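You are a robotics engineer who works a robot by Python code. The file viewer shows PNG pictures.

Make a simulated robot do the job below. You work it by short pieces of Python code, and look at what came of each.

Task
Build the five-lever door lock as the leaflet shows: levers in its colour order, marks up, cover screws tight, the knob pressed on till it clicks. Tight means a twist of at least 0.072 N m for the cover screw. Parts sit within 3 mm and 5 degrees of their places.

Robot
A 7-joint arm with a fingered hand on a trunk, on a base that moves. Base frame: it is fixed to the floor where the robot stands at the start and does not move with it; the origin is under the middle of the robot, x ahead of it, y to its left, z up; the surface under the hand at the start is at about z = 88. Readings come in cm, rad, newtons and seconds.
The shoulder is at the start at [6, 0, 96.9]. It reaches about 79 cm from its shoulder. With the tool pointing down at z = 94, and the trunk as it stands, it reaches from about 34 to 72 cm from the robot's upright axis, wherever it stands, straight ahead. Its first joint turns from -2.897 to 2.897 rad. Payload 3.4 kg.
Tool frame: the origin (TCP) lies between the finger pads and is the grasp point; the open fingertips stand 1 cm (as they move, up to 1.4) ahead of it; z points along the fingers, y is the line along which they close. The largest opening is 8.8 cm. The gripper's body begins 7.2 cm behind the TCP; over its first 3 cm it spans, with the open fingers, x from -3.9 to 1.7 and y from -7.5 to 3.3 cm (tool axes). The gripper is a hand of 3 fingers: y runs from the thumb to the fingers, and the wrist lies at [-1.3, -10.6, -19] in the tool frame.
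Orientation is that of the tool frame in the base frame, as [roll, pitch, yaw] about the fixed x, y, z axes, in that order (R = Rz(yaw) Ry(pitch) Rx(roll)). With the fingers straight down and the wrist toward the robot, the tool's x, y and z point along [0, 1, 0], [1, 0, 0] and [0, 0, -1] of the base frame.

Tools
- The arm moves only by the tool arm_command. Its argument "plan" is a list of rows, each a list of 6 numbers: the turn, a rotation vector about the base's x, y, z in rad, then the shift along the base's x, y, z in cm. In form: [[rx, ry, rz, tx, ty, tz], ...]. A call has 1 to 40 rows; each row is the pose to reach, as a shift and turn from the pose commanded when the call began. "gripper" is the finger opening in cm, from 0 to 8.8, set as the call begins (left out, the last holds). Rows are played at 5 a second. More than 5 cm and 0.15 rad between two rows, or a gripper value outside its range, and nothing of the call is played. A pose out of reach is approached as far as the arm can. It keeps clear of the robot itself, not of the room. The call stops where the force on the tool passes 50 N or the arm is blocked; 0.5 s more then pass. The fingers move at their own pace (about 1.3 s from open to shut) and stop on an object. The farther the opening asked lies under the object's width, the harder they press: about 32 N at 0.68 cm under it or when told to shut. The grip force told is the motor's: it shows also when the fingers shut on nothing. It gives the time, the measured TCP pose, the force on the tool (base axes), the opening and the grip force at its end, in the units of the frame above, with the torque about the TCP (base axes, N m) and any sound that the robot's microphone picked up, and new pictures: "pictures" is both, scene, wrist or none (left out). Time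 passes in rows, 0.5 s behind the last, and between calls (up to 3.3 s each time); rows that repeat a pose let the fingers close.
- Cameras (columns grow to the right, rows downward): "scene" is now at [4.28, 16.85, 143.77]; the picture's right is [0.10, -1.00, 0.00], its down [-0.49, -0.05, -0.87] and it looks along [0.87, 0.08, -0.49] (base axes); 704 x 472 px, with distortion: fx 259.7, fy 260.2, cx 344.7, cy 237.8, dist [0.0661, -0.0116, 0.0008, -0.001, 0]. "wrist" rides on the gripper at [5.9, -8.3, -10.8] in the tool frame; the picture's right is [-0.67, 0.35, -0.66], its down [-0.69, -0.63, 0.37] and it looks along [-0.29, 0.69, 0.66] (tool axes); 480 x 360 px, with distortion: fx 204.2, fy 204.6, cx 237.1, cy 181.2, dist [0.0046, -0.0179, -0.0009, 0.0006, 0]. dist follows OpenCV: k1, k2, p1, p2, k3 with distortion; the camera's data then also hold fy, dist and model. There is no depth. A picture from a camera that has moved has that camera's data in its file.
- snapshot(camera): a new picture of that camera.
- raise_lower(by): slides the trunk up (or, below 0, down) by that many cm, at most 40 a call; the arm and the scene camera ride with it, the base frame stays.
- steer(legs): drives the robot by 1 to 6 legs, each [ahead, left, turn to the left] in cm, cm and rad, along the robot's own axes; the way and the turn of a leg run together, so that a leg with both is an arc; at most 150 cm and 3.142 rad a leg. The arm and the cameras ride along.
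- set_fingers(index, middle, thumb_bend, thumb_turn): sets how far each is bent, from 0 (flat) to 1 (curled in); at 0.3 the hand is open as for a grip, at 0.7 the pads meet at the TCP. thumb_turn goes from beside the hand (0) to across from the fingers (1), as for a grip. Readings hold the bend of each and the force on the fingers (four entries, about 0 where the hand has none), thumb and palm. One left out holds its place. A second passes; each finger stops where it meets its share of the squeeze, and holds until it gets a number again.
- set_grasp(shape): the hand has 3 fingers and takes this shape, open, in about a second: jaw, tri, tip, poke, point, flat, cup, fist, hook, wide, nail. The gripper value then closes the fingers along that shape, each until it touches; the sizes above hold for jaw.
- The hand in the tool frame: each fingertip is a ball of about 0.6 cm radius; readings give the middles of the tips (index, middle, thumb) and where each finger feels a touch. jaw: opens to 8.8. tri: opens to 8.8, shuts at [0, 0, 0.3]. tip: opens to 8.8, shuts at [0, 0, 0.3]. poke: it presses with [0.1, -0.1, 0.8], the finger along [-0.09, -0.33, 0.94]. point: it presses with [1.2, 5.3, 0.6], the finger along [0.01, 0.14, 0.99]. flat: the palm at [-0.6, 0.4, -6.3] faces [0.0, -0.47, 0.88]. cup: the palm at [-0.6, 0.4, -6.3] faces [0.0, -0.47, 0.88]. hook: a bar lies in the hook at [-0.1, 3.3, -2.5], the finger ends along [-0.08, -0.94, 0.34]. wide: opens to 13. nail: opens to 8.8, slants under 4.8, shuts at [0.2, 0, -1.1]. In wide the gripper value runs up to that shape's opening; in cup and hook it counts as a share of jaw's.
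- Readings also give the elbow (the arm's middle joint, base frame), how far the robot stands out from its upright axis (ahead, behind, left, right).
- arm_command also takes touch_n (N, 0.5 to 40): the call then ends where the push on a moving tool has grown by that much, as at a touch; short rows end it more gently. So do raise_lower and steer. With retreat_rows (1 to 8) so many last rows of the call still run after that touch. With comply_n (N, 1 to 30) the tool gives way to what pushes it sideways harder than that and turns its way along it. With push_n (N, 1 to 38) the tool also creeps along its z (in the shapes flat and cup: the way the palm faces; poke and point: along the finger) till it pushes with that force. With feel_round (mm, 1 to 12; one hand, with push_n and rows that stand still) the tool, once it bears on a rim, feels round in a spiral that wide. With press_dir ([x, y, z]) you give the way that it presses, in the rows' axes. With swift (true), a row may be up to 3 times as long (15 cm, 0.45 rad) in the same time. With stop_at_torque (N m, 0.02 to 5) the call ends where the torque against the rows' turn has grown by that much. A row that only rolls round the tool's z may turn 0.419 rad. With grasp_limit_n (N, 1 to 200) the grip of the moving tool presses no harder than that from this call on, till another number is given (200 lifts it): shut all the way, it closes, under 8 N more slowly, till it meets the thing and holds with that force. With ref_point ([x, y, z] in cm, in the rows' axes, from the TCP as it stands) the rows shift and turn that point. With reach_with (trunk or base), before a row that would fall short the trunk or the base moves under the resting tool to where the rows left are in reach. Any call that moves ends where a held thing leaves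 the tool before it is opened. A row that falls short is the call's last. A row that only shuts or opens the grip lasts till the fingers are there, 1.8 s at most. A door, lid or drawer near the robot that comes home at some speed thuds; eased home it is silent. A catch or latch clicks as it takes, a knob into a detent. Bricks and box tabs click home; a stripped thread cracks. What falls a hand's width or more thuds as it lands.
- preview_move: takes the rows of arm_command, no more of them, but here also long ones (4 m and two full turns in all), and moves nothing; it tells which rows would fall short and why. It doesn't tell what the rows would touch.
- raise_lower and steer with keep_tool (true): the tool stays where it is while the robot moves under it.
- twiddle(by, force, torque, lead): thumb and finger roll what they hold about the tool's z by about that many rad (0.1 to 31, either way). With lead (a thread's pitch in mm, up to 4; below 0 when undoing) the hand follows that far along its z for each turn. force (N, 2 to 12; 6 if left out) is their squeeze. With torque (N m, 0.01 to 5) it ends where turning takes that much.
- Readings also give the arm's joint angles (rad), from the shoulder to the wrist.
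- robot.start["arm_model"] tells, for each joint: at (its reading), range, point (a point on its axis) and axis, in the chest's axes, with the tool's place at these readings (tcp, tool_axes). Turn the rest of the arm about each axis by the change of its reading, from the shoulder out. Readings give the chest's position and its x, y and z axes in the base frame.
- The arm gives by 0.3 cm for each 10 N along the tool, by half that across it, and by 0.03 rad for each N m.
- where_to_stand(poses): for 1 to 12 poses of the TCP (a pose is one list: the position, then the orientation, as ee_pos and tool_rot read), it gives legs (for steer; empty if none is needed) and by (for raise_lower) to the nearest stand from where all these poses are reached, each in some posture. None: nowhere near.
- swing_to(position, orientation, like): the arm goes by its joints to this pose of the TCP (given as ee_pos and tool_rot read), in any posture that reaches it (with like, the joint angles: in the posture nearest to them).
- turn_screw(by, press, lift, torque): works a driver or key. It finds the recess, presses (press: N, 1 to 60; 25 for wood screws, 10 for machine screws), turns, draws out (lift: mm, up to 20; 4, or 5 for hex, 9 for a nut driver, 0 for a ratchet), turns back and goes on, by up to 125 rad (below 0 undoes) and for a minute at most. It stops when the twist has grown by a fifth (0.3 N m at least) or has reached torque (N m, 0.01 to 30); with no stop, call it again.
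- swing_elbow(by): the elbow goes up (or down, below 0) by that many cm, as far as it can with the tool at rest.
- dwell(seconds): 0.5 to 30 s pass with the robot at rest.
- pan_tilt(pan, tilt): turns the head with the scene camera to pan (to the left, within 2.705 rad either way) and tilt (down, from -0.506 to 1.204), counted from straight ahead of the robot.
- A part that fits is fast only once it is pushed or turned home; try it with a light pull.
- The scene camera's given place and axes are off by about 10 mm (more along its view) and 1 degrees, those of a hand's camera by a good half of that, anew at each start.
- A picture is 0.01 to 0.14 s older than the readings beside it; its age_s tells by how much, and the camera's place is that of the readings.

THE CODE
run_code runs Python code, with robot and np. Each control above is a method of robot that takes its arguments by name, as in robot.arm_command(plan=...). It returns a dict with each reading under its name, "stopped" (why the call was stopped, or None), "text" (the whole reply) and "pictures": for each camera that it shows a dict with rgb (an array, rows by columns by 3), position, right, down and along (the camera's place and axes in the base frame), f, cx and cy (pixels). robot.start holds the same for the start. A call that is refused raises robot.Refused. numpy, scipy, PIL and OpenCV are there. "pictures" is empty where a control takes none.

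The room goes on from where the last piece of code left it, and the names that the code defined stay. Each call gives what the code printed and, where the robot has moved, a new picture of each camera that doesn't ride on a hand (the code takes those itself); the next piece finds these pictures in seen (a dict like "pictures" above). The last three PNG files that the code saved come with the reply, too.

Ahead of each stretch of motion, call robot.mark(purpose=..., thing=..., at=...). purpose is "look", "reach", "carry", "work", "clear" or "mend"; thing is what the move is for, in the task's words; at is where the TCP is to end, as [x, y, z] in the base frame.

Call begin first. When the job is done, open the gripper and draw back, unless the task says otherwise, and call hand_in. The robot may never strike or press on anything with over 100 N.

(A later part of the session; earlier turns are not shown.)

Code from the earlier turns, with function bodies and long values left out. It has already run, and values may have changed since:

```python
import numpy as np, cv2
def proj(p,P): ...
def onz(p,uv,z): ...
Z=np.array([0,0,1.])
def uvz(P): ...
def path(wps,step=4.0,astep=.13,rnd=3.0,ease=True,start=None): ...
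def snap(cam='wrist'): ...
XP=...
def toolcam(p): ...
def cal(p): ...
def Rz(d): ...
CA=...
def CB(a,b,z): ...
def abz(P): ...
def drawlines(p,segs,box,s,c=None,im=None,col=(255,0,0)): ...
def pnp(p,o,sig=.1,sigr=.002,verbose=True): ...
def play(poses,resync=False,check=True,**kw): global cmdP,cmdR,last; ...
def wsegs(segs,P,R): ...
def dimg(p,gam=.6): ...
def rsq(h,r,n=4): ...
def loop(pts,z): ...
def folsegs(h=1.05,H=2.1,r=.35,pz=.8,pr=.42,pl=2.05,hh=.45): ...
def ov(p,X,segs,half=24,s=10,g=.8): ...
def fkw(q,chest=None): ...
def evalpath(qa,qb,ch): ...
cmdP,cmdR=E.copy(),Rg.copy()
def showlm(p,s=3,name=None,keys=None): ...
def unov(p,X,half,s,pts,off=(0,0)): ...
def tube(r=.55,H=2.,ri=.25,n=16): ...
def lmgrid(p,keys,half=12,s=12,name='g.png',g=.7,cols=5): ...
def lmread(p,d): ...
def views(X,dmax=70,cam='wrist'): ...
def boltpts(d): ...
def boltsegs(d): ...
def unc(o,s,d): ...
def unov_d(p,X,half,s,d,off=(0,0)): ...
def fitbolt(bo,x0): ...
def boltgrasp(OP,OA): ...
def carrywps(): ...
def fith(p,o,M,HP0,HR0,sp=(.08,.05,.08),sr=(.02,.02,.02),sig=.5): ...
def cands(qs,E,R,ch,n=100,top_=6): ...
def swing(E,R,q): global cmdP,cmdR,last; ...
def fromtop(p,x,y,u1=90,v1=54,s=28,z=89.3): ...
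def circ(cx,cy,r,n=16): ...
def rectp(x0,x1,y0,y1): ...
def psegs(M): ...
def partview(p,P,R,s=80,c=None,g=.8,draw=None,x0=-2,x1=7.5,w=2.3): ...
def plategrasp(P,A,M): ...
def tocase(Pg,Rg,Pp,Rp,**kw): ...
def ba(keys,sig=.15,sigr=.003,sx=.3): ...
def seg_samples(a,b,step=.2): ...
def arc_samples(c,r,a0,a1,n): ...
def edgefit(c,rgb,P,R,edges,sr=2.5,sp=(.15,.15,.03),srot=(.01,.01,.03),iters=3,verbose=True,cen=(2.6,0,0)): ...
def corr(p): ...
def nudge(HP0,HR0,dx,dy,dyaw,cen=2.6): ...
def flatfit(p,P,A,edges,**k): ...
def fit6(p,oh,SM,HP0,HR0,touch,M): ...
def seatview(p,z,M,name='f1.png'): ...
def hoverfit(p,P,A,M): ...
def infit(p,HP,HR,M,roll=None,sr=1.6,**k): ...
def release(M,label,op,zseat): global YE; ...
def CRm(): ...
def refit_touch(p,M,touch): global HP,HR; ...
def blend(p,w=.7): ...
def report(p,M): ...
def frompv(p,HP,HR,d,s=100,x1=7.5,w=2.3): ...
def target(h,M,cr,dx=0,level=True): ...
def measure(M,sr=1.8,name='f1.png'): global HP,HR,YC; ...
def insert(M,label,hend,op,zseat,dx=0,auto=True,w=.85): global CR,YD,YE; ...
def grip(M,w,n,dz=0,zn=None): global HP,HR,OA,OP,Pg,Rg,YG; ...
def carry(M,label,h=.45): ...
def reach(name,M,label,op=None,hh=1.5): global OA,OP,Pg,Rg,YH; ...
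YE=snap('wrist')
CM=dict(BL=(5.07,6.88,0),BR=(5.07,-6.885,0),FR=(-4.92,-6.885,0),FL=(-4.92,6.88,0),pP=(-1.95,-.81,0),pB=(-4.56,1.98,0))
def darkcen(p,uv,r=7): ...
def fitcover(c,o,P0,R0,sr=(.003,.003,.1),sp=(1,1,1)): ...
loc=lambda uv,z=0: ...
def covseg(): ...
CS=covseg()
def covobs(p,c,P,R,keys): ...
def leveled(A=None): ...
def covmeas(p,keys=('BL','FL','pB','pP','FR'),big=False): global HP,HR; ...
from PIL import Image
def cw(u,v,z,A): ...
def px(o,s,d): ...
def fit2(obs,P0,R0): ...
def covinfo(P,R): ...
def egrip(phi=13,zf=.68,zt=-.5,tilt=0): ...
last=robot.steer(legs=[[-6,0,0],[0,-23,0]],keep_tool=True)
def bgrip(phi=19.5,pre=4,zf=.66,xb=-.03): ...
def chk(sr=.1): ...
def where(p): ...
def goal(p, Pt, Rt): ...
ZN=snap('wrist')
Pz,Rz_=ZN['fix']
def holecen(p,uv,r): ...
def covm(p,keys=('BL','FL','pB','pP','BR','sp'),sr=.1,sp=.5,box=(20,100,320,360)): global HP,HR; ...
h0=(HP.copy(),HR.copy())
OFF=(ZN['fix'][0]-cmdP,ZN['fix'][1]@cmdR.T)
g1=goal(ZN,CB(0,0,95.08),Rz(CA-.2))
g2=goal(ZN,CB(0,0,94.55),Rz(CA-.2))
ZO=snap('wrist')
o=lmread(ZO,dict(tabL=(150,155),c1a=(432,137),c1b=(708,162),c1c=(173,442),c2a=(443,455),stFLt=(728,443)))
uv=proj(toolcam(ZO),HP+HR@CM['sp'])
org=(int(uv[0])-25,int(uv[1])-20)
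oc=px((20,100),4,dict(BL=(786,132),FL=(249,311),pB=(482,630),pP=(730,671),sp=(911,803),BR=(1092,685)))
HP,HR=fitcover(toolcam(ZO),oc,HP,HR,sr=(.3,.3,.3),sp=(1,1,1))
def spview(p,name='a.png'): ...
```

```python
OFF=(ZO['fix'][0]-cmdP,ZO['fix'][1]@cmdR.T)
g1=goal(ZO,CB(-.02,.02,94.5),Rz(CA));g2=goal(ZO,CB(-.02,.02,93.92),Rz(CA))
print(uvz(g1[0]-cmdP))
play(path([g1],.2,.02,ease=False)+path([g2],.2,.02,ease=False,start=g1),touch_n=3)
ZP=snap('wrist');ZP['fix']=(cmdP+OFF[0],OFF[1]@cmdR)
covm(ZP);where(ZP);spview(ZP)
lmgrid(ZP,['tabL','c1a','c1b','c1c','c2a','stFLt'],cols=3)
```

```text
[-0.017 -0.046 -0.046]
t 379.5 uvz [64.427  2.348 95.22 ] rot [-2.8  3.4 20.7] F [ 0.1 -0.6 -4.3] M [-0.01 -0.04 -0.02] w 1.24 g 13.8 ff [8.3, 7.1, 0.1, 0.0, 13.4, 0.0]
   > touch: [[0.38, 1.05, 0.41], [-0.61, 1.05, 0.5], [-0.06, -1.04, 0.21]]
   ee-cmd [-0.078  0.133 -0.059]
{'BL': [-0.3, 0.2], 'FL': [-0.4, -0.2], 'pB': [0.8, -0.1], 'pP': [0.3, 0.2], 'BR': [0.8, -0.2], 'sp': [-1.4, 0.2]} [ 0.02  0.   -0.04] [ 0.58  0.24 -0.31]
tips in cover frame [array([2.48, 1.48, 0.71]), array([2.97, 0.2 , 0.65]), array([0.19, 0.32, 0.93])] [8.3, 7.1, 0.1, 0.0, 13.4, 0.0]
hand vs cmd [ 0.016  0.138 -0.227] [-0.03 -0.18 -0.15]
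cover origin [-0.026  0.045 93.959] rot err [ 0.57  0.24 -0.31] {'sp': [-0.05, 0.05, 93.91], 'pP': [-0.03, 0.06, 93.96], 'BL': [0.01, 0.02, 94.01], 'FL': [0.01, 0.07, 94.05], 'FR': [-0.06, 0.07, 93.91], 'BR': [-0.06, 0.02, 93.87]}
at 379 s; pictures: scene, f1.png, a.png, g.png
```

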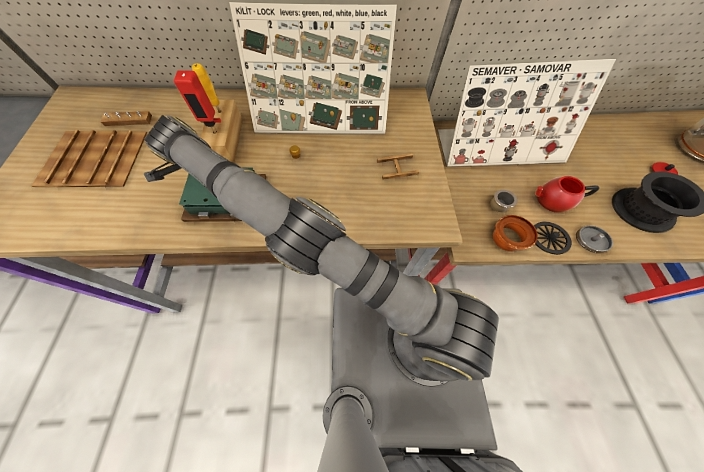

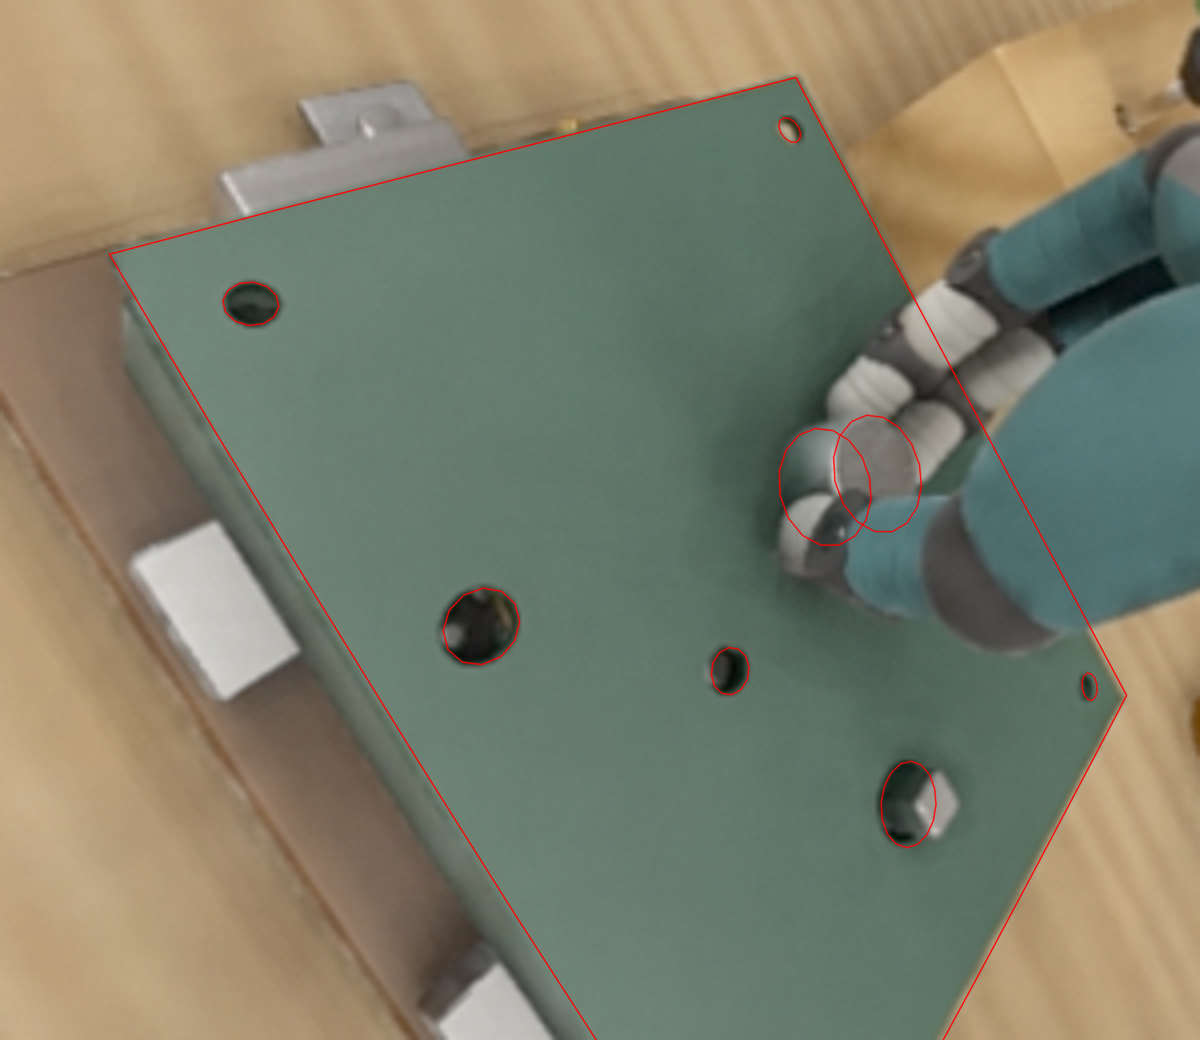

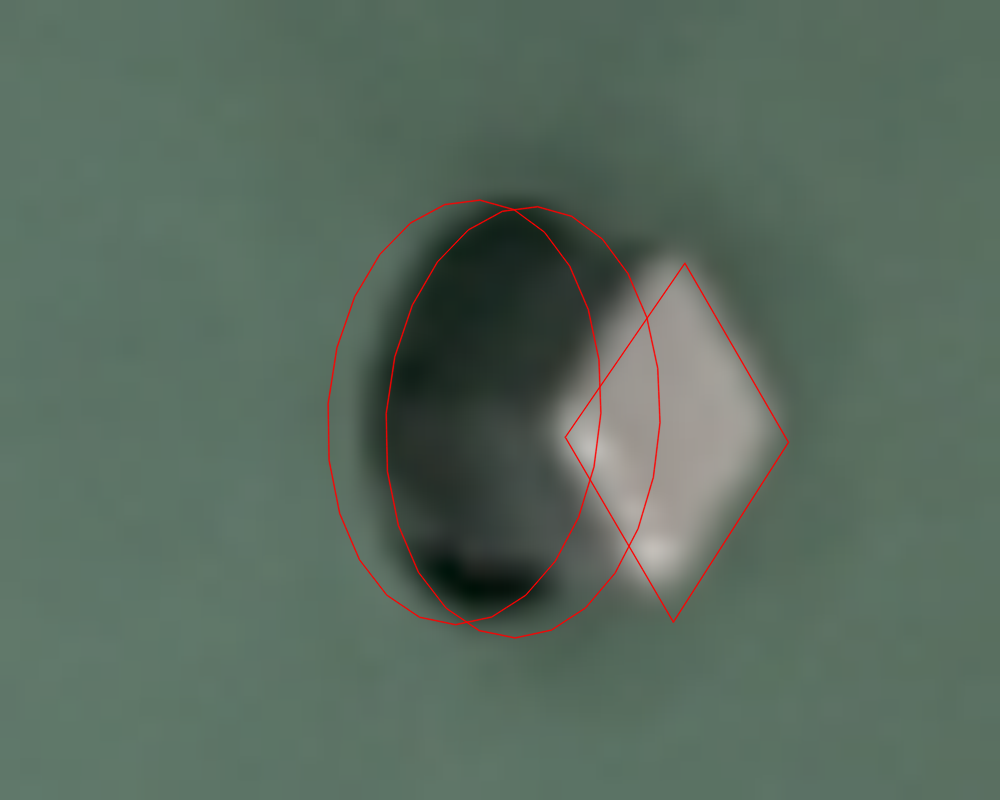

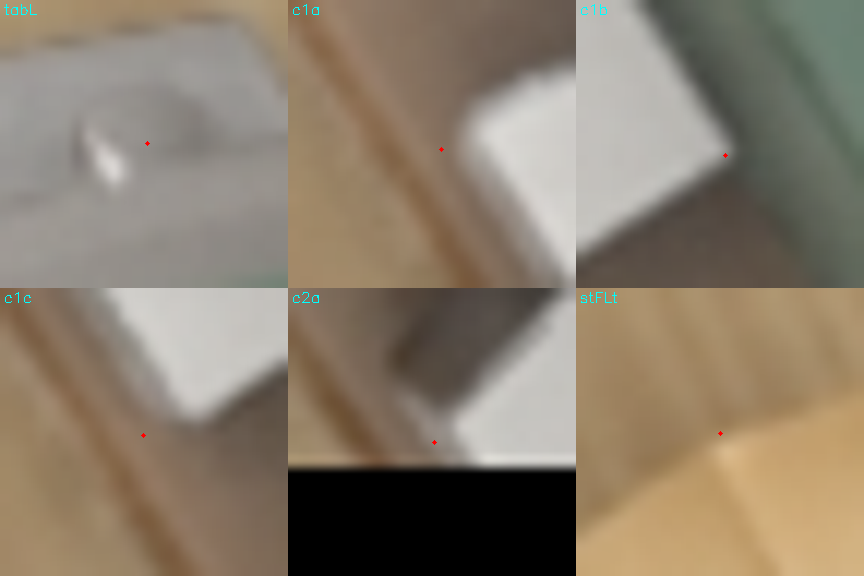

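```python
uv=proj(toolcam(ZP),HP+HR@CM['sp']);org=(int(uv[0])-25,int(uv[1])-20)
o=lmread(ZP,dict(tabL=(146,140),c1a=(460,125),c1b=(738,153),c1c=(195,424),c2a=(450,425),stFLt=(718,440)));o.update(px(org,20,dict(post=(665,425))))
oc=px((20,100),4,dict(BL=(790,130),FL=(252,304),pB=(480,627),pP=(729,671),BR=(1088,687)))
HP,HR=fitcover(toolcam(ZP),oc,HP,HR,sr=(.3,.3,.3),sp=(1,1,1))
pnp(ZP,o,sig=.15,sigr=.005);Pc,Rw=where(ZP)
segs=[]
for X,r in((XP['pinP'],.25),(XP['pinB'],.2)):
    c_=[X+r*np.array([np.cos(t),np.sin(t),0]) for t in np.linspace(0,2*np.pi,25)];segs+=list(zip(c_[:-1],c_[1:]))
print(abz(XP['pinP']),abz(XP['pinB']))
for z in (0,-.3):
    c_=[Pc+Rw@(CM['pP']+[.34*np.cos(t),.34*np.sin(t),z]) for t in np.linspace(0,2*np.pi,25)];segs+=list(zip(c_[:-1],c_[1:]))
Image.fromarray(drawlines(dimg(ZP,.5),segs,(120,240,220,285),14,c=cal(ZP))).save('a.png')
```

```text
{'BL': [0.1, 0.0], 'FL': [-0.2, 0.1], 'pB': [0.3, -0.2], 'pP': [-0.1, 0.1], 'BR': [-0.0, 0.1]} [-0.01 -0.01  0.03] [ 0.21 -0.25 -0.07]
pnp [-0.005  0.033 -0.07 ] [-0.178 -0.141 -0.187] {'tabL': [0.7, 0.1], 'c1a': [0.2, 1.4], 'c1b': [0.3, -0.6], 'c1c': [-2.7, 0.1], 'c2a': [-0.3, -0.2], 'stFLt': [-0.0, -0.0], 'post': [0.3, -0.3]}
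hand vs cmd [-0.083  0.166 -0.129] [-0.41 -0.42 -0.2 ]
cover origin [-0.124  0.056 94.021] rot err [ 0.39 -0.24 -0.43] {'sp': [-0.16, 0.06, 93.99], 'pP': [-0.13, 0.07, 94.01], 'BL': [-0.07, 0.02, 94.09], 'FL': [-0.07, 0.09, 94.05], 'FR': [-0.18, 0.09, 93.95], 'BR': [-0.18, 0.02, 94.0]}
[-1.95  -0.813 93.413] [-4.561  1.98  92.198]
Traceback (most recent call last):
  File "code227", line 11, in <module>
    c_=[Pc+Rw@(CM['pP']+[.34*np.cos(t),.34*np.sin(t),z]) for t in np.linspace(0,2*np.pi,25)];segs+=list(zip(c_[:-1],c_[1:]))
               ~~~~~~~~^~~~~~~~~~~~~~~~~~~~~~~~~~~~~~~~
TypeError: can only concatenate tuple (not "list") to tuple
at 379 s; pictures: none, as the robot has not moved
```

```python
CM={k:np.array(v,float) for k,v in CM.items()}
segs=[]
X=XP['pinP'];c_=[X+.25*np.array([np.cos(t),np.sin(t),0]) for t in np.linspace(0,2*np.pi,25)];segs+=list(zip(c_[:-1],c_[1:]))
for z in (0,-.3):
    c_=[Pc+Rw@(CM['pP']+[.34*np.cos(t),.34*np.sin(t),z]) for t in np.linspace(0,2*np.pi,25)];segs+=list(zip(c_[:-1],c_[1:]))
a=drawlines(dimg(ZP,.5),segs,(188,255,218,281),22,c=cal(ZP));b=drawlines(dimg(ZP,.5),[],(188,255,218,281),22)
Image.fromarray(np.hstack([a,b])).save('a.png')
```

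```text
at 379 s; pictures: a.png
```

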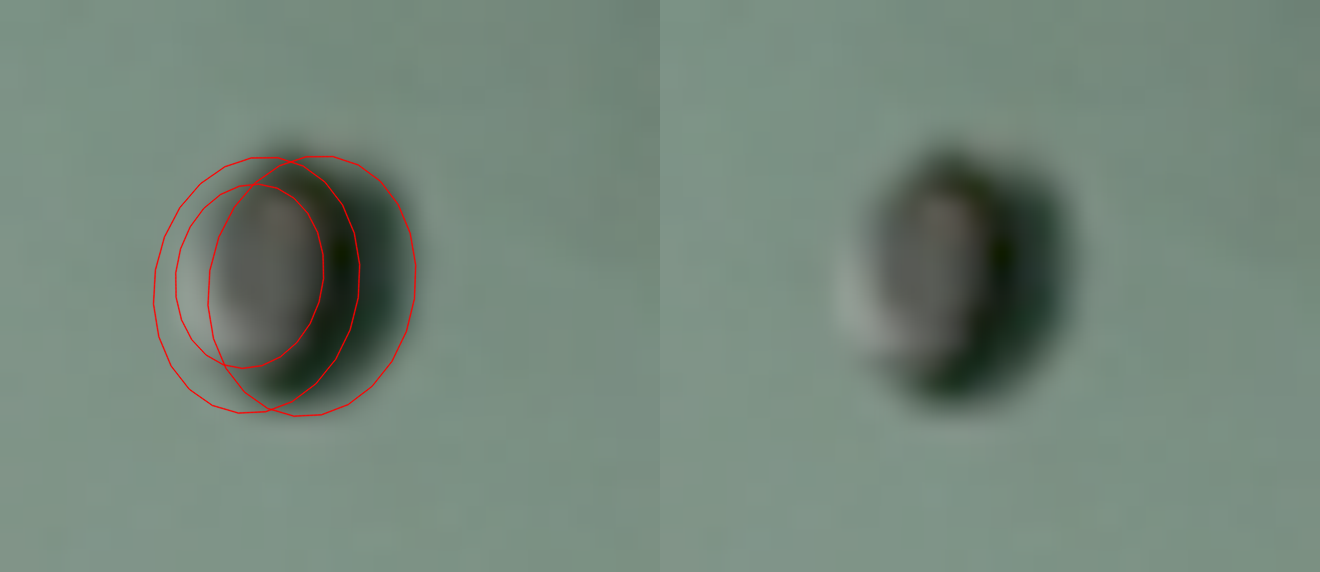

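```python
OFF=(ZP['fix'][0]-cmdP,ZP['fix'][1]@cmdR.T)
g1=goal(ZP,CB(0,0,93.9),Rz(CA));g2=goal(ZP,CB(0,0,92.9),Rz(CA))
play([g1]+path([g2],.18,.02,ease=False,start=g1),touch_n=4.5)
ZQ=snap('wrist');ZQ['fix']=(cmdP+OFF[0],OFF[1]@cmdR)
covm(ZQ,keys=('BL','FL','pB','BR'));where(ZQ)
Image.fromarray(dimg(ZQ,.7)['rgb']).resize((1440,1080),Image.LANCZOS).save('a.png')
lmgrid(ZQ,['tabL','c1a','c1b','c1c','c2a','stFLt','post','pinP','bFL','bBL','bBR'],cols=5)
```

```text
t 381.7 uvz [64.525  2.331 94.35 ] rot [-3.2  4.  21.1] F [-0.2 -0.5 -2.5] M [-0.01 -0.08  0.  ] w 1.24 g 13.6 ff [5.6, 7.0, 0.0, 0.0, 11.4, 0.0]
   > touch: [[0.43, 0.9, 0.27], [-0.49, 1.21, 0.99], [-0.01, -1.13, 0.2]]
   > stopped in row 7: the force on the tool changed by as much as was asked
   ee-cmd [-0.105  0.15   0.   ]
{'BL': [0.1, 0.1], 'FL': [-0.2, 0.1], 'pB': [0.2, -0.2], 'BR': [-0.0, 0.0]} [-0.05 -0.01  0.02] [-0.14 -0.5   0.89]
tips in cover frame [array([2.38, 1.44, 0.72]), array([2.99, 0.22, 0.66]), array([0.34, 0.15, 1.06])] [5.6, 7.0, 0.0, 0.0, 11.4, 0.0]
hand vs cmd [-0.083  0.166 -0.129] [-0.41 -0.42 -0.2 ]
cover origin [ 0.005 -0.048 93.086] rot err [-0.14 -0.5   0.88] {'sp': [0.08, -0.05, 93.1], 'pP': [0.02, -0.08, 93.07], 'BL': [-0.1, 0.03, 93.11], 'FL': [-0.1, -0.12, 93.03], 'FR': [0.11, -0.12, 93.06], 'BR': [0.11, 0.03, 93.15]}
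at 382 s; pictures: scene, f1.png, a.png, g.png
```

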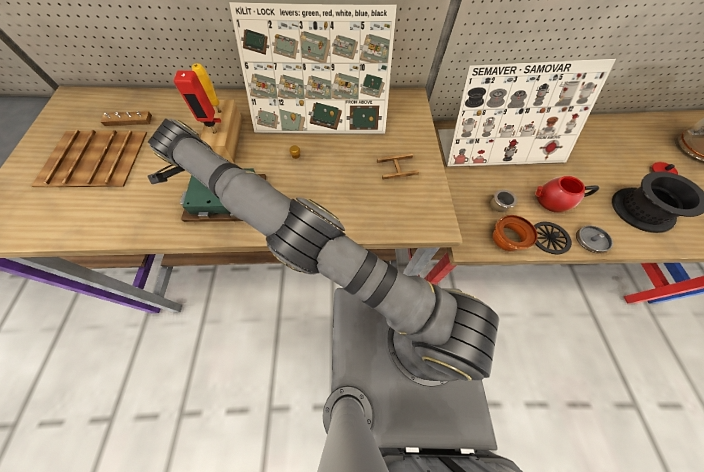

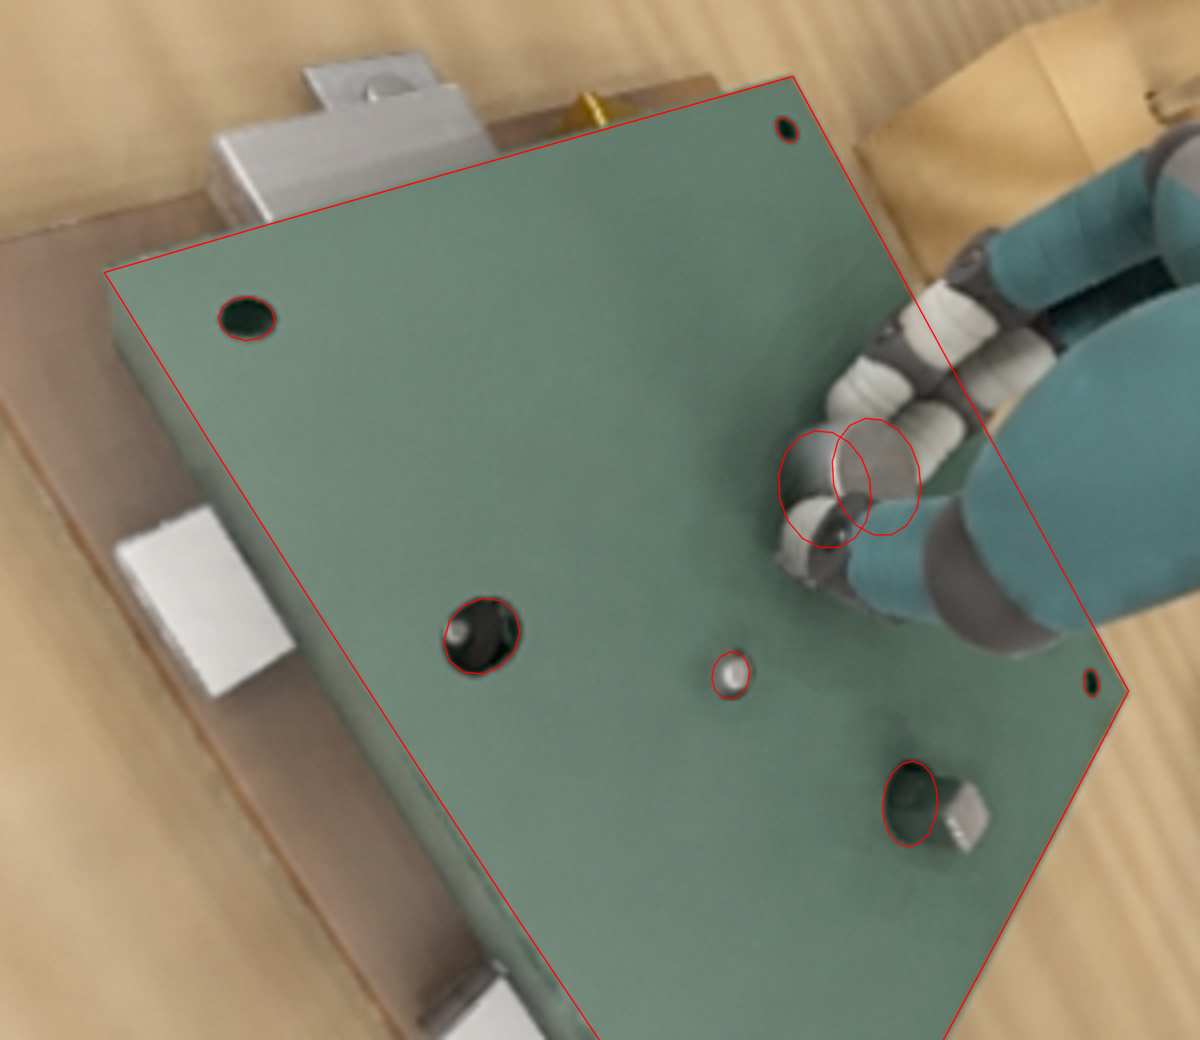

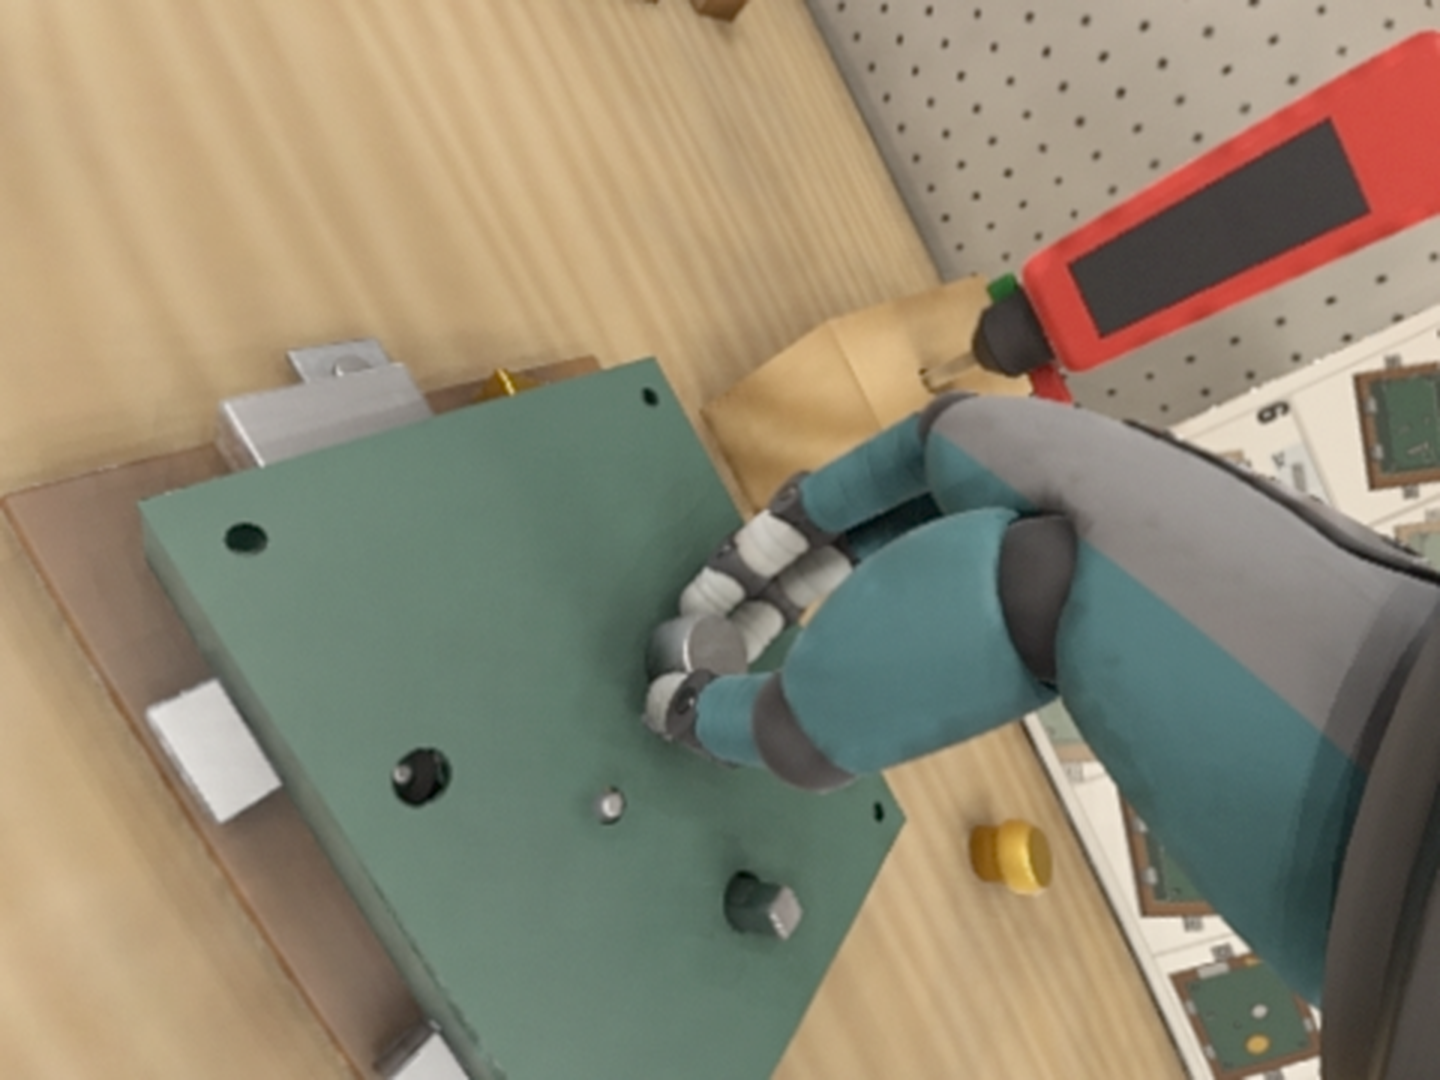

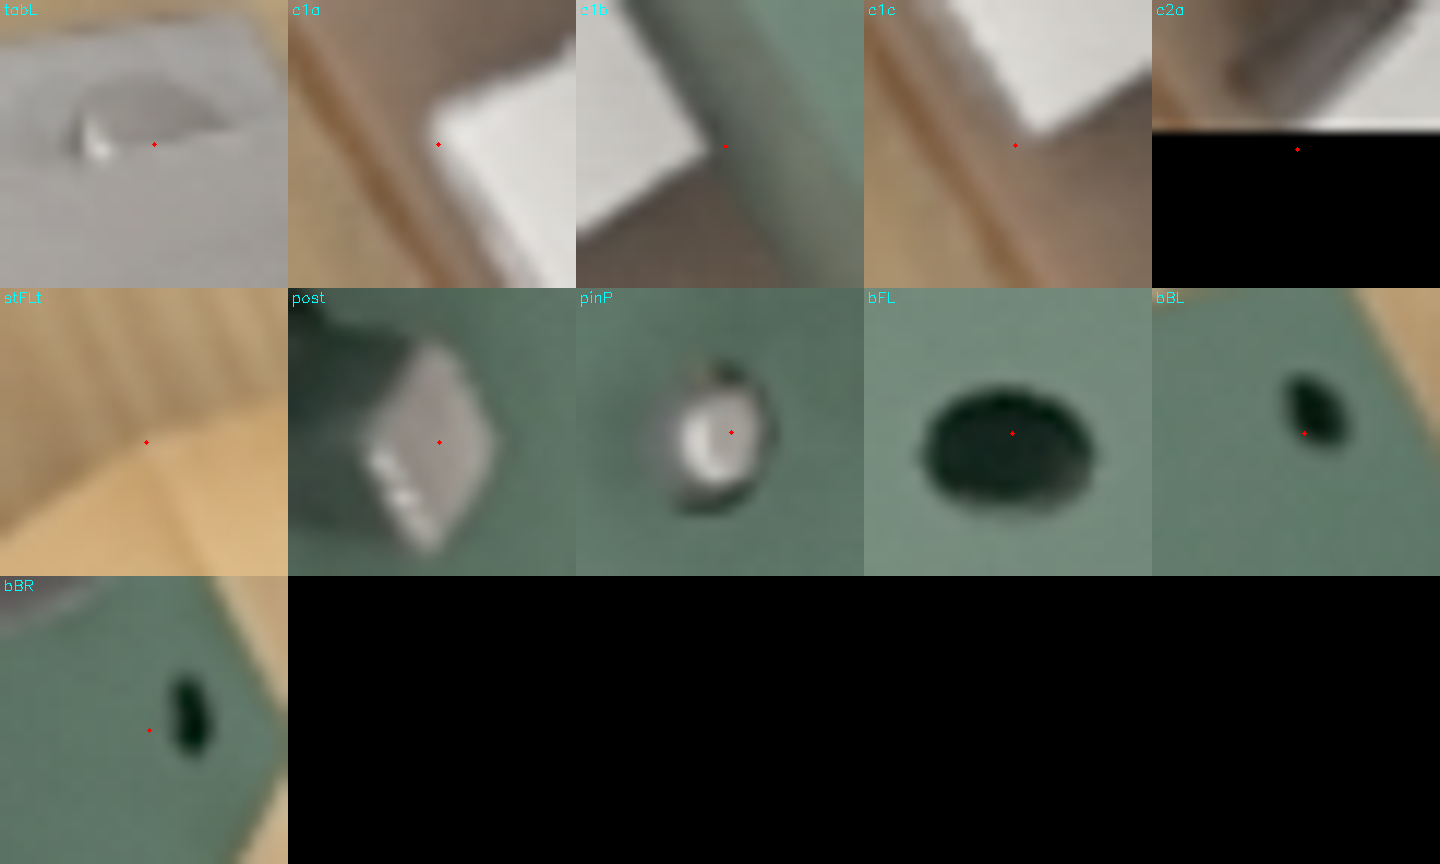

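```python
o=lmread(ZQ,dict(c1a=(432,114),c1b=(712,151),c1c=(1036,140),stFLt=(144,442),post=(431,446),pinP=(726,434)))
o.update(px((0,0),3,dict(stFLb=(704,413),bdBL=(595,356))))
oc=px((20,100),4,dict(BL=(787,130),FL=(247,319),pB=(482,636),BR=(1091,683)))
HP,HR=fitcover(toolcam(ZQ),oc,HP,HR,sr=(.3,.3,.3),sp=(1,1,1))
pnp(ZQ,o,sig=.15,sigr=.005);Pc,Rw=where(ZQ)
o2={k:v for k,v in o.items() if k not in('c1c','stFLb','bdBL')};pnp(ZQ,o2,sig=.15,sigr=.005);Pc,Rw=where(ZQ)
segs=[(CB(-5.9,7.92,z),CB(-5.9,-7.92,z)) for z in(92.83,89.5)]+[(CB(-5.9,7.92,92.83),CB(-5.9,7.92,89.5))]
a=drawlines(dimg(ZQ,.7),[],(30,150,200,360),5);b=drawlines(dimg(ZQ,.7),segs,(30,150,200,360),5,c=cal(ZQ))
Image.fromarray(np.hstack([a,b])).save('a.png')
SD=snap('scene');uv=proj(cal(SD),CB(0,0,92)).astype(int)
Image.fromarray(SD['rgb'][uv[1]-35:uv[1]+35,uv[0]-50:uv[0]+50]).resize((1200,840),Image.BICUBIC).save('b.png')
```

```text
{'BL': [0.0, -0.0], 'FL': [-0.0, 0.0], 'pB': [0.0, -0.0], 'BR': [-0.0, 0.0]} [-0.01 -0.    0.01] [ 0.05 -0.13 -0.02]
pnp [ 0.053  0.006 -0.119] [ 0.352 -0.097  0.246] {'c1a': [0.6, 1.9], 'c1b': [0.7, -0.8], 'c1c': [-2.1, -0.2], 'stFLt': [0.4, 0.6], 'post': [0.2, 0.3], 'pinP': [-0.3, -0.1], 'stFLb': [-0.6, -0.4], 'bdBL': [-0.4, -0.5]}
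hand vs cmd [-0.051  0.157 -0.119] [ 0.08 -0.11  0.18]
cover origin [ 0.032 -0.067 93.088] rot err [ 0.4  -0.33  1.25] {'sp': [0.14, -0.07, 93.05], 'pP': [0.05, -0.11, 93.07], 'BL': [-0.12, 0.04, 93.16], 'FL': [-0.12, -0.18, 93.11], 'FR': [0.18, -0.17, 93.01], 'BR': [0.18, 0.05, 93.07]}
pnp [ 0.059 -0.012 -0.132] [ 0.008 -0.267  0.099] {'c1a': [-0.2, 1.8], 'c1b': [0.3, -0.9], 'stFLt': [0.3, 0.1], 'post': [0.1, 0.0], 'pinP': [-0.4, -0.3]}
hand vs cmd [-0.046  0.138 -0.132] [-0.27 -0.28  0.04]
cover origin [ 0.039 -0.088 93.074] rot err [ 0.05 -0.49  1.1 ] {'sp': [0.13, -0.09, 93.07], 'pP': [0.05, -0.13, 93.06], 'BL': [-0.09, 0.01, 93.12], 'FL': [-0.09, -0.18, 93.04], 'FR': [0.17, -0.18, 93.03], 'BR': [0.17, 0.01, 93.11]}
at 382 s; pictures: a.png, b.png
```

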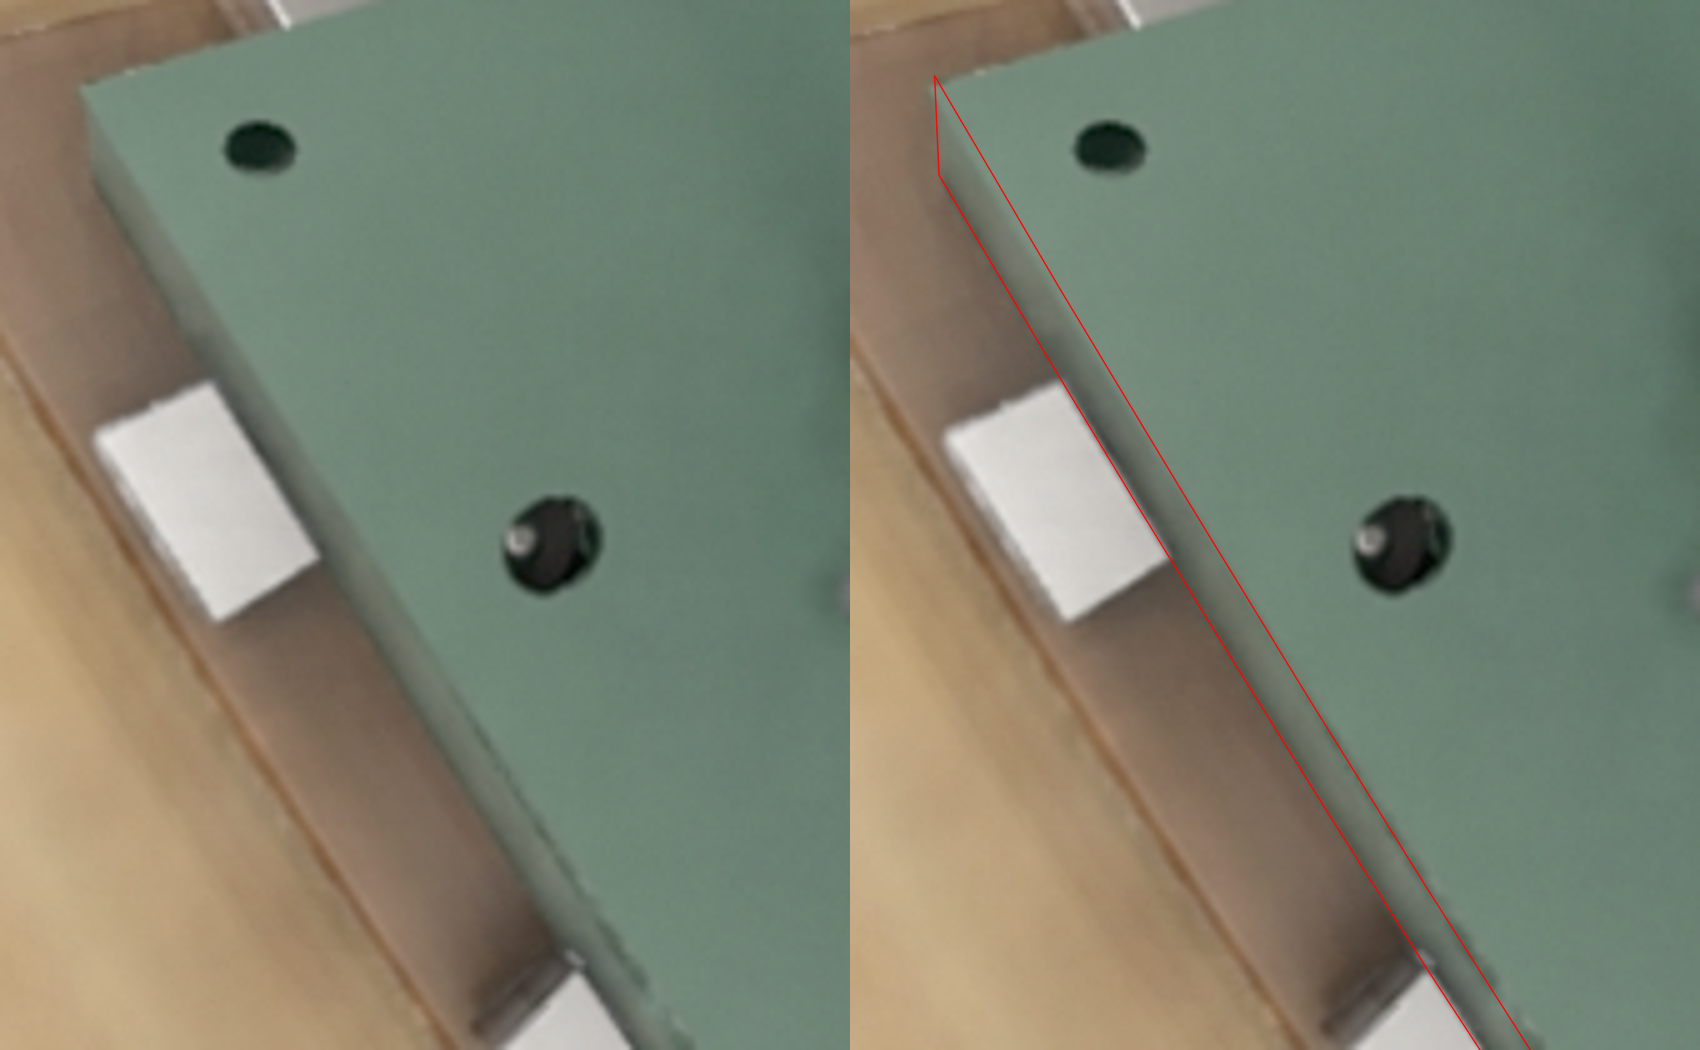

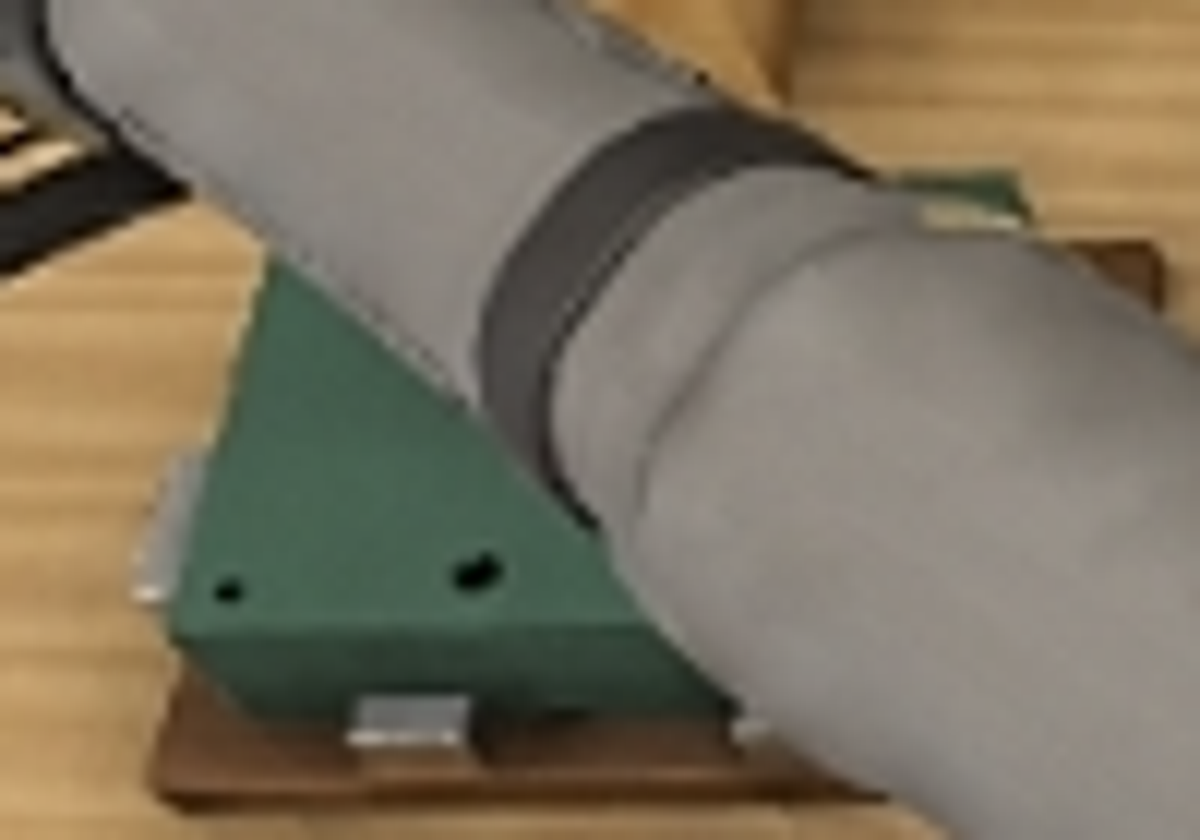

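```python
OFF=(ZQ['fix'][0]-cmdP,ZQ['fix'][1]@cmdR.T)
Pz,Rz_=ZQ['fix'];Pc,Rw=Pz+Rz_@HP,Rz_@HR
D=Rz(-1.15)@Rz(0).T
g1=goal(ZQ,CB(0,0,abz(Pc)[2]+.1),D@Rw);print(uvz(g1[0]-cmdP))
play([(cmdP+Z*.1,cmdR),g1,g1])
ZR=snap('wrist');ZR['fix']=(cmdP+OFF[0],OFF[1]@cmdR)
covm(ZR,keys=('BL','FL','pB','BR'));where(ZR)
lmgrid(ZR,['c1a','c1b','c1c','stFLt','post','pinP','bFL','bBL','bBR','bdBL'],cols=5)
```

```text
[-0.027  0.057  0.1  ]
t 382.3 uvz [64.66   2.348 94.41 ] rot [-2.8  3.9 20.2] F [ 0.7  0.3 -3.9] M [ 0.   -0.09  0.02] w 1.24 g 13.9 ff [8.1, 6.5, 0.0, 0.0, 12.8, 0.0]
   > touch: [[0.4, 0.92, 0.31], [-0.49, 1.07, 1.01], [0.14, -1.02, 0.18]]
   ee-cmd [ 0.057  0.11  -0.04 ]
{'BL': [0.1, 0.1], 'FL': [-0.2, 0.0], 'pB': [0.1, -0.1], 'BR': [-0.0, -0.0]} [0.02 0.01 0.03] [ 0.16  0.33 -0.1 ]
tips in cover frame [array([2.38, 1.44, 0.76]), array([2.99, 0.22, 0.71]), array([0.28, 0.3 , 1.04])] [8.1, 6.5, 0.0, 0.0, 12.8, 0.0]
hand vs cmd [-0.046  0.138 -0.132] [-0.27 -0.28  0.04]
cover origin [-0.002  0.022 93.143] rot err [ 0.21 -0.17 -0.15] {'sp': [-0.01, 0.02, 93.12], 'pP': [-0.0, 0.03, 93.13], 'BL': [0.02, 0.01, 93.18], 'FL': [0.02, 0.03, 93.15], 'FR': [-0.02, 0.03, 93.1], 'BR': [-0.02, 0.01, 93.13]}
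at 382 s; pictures: scene, f1.png, g.png
```

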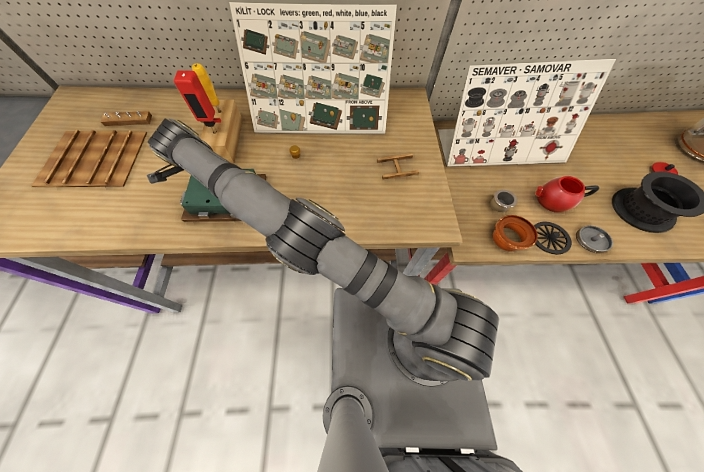

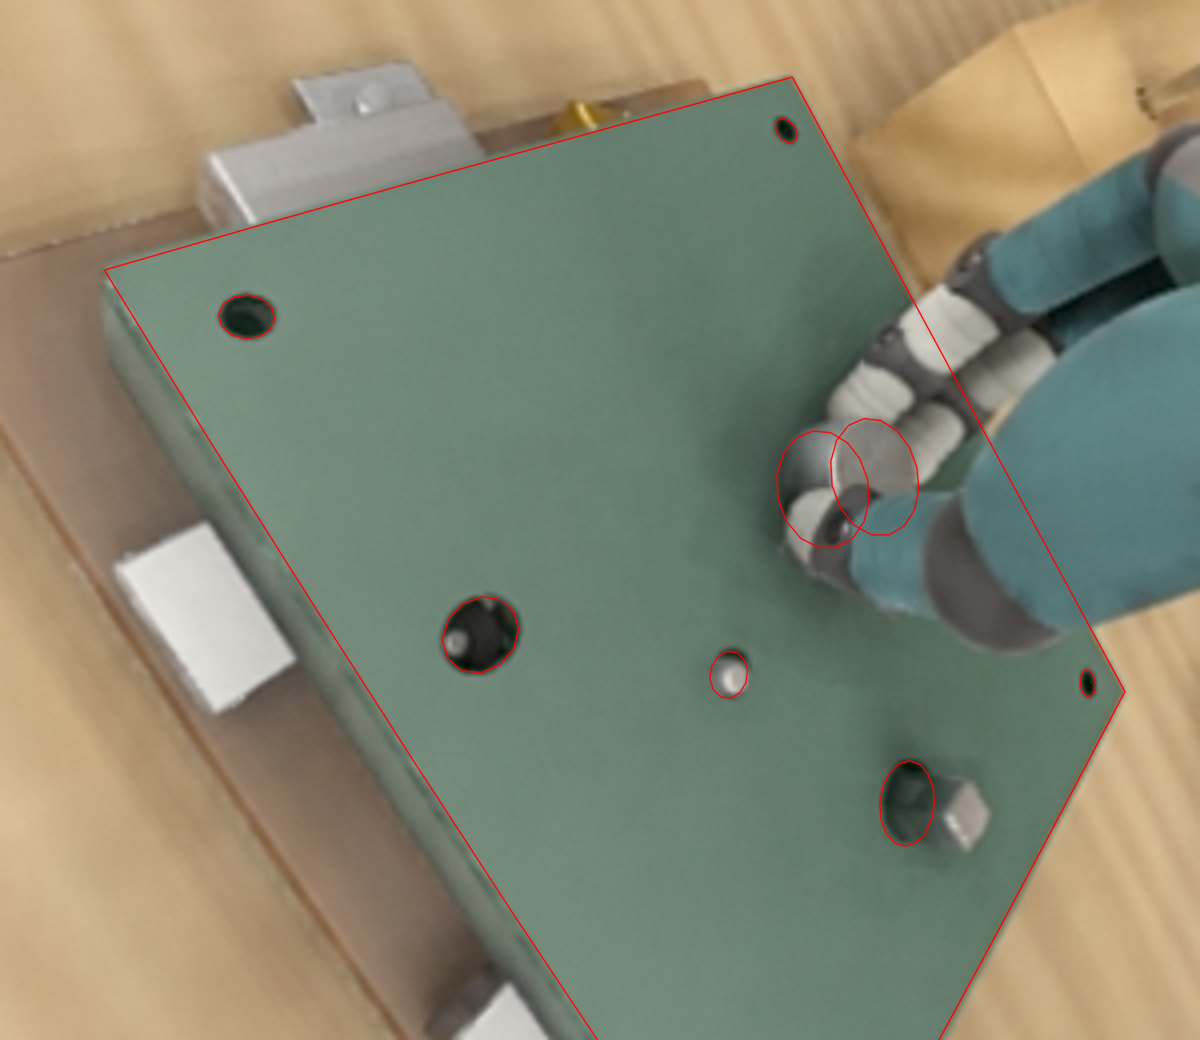

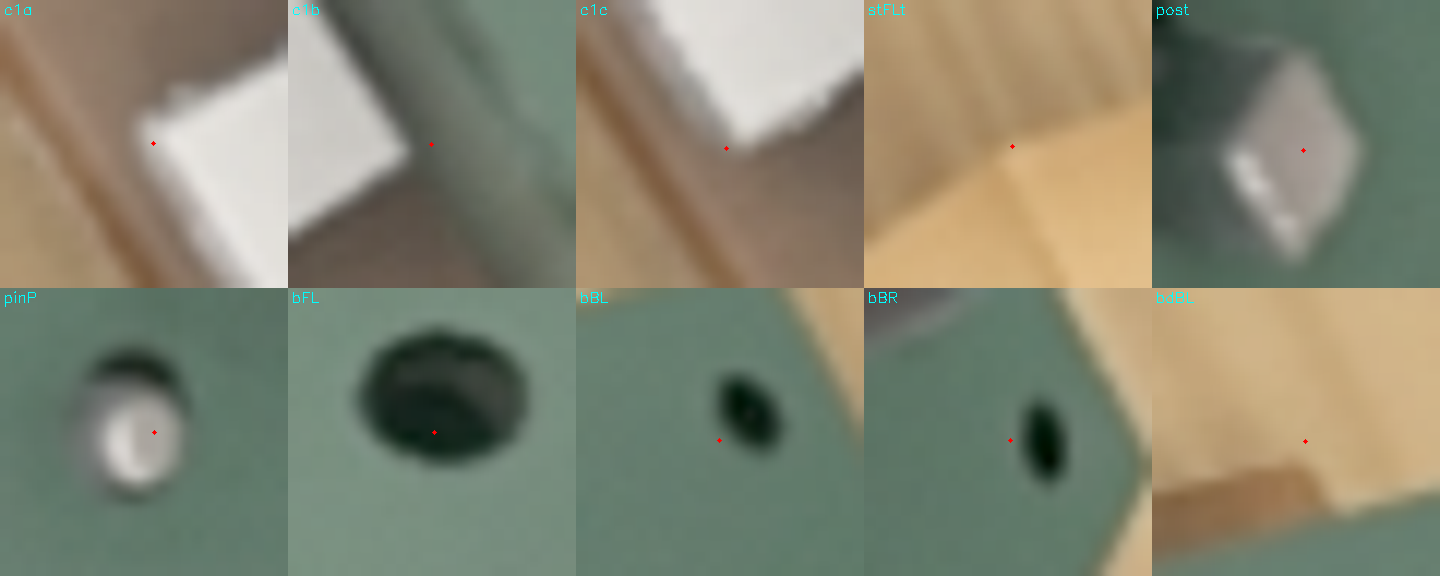

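```python
o=lmread(ZR,dict(c1a=(141,123),c1b=(413,154),stFLt=(1004,146),post=(1294,153),pinP=(148,437)))
pnp(ZR,o,sig=.15,sigr=.005);Pc,Rw=where(ZR)
def holeview(p,k,bk,name,half=10,s=30):
    P,R=p['fix'];Pc,Rw=P+R@HP,R@HR;segs=[]
    X=XP[bk];c_=[X+.2*np.array([np.cos(t),np.sin(t),0]) for t in np.linspace(0,2*np.pi,25)];segs+=list(zip(c_[:-1],c_[1:]))
    for z in (0,-.3):
        c_=[Pc+Rw@(CM[k]+[.28*np.cos(t),.28*np.sin(t),z]) for t in np.linspace(0,2*np.pi,25)];segs+=list(zip(c_[:-1],c_[1:]))
    uv=proj(cal(p),Pc+Rw@CM[k]).astype(int);b=(uv[0]-half,uv[1]-half,uv[0]+half+1,uv[1]+half+1)
    Image.fromarray(np.hstack([drawlines(dimg(p,.5),segs,b,s,c=cal(p)),drawlines(dimg(p,.5),[],b,s)])).save(name)
holeview(ZR,'FL','bFL','a.png');print(abz(XP['bFL']))
uv=proj(cal(YE),XP['bFL']).astype(int);X=XP['bFL'];c_=[X+.2*np.array([np.cos(t),np.sin(t),0]) for t in np.linspace(0,2*np.pi,25)]
Image.fromarray(drawlines(dimg(YE,.5),list(zip(c_[:-1],c_[1:])),(uv[0]-12,uv[1]-12,uv[0]+12,uv[1]+12),30,c=cal(YE))).save('b.png')
```

```text
pnp [-0.051 -0.009 -0.088] [-0.034 -0.131 -0.008] {'c1a': [-0.2, 1.4], 'c1b': [0.3, -0.9], 'stFLt': [0.3, 0.2], 'post': [0.2, 0.1], 'pinP': [-0.4, -0.4]}
hand vs cmd [ 0.006  0.101 -0.128] [ 0.04 -0.25  0.23]
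cover origin [ 0.051 -0.015 93.144] rot err [ 0.52 -0.15  0.04] {'sp': [0.06, -0.02, 93.1], 'pP': [0.05, -0.02, 93.13], 'BL': [0.05, -0.01, 93.22], 'FL': [0.05, -0.02, 93.19], 'FR': [0.06, -0.02, 93.07], 'BR': [0.06, -0.01, 93.1]}
[-4.922  6.865 92.837]
at 382 s; pictures: a.png, b.png
```

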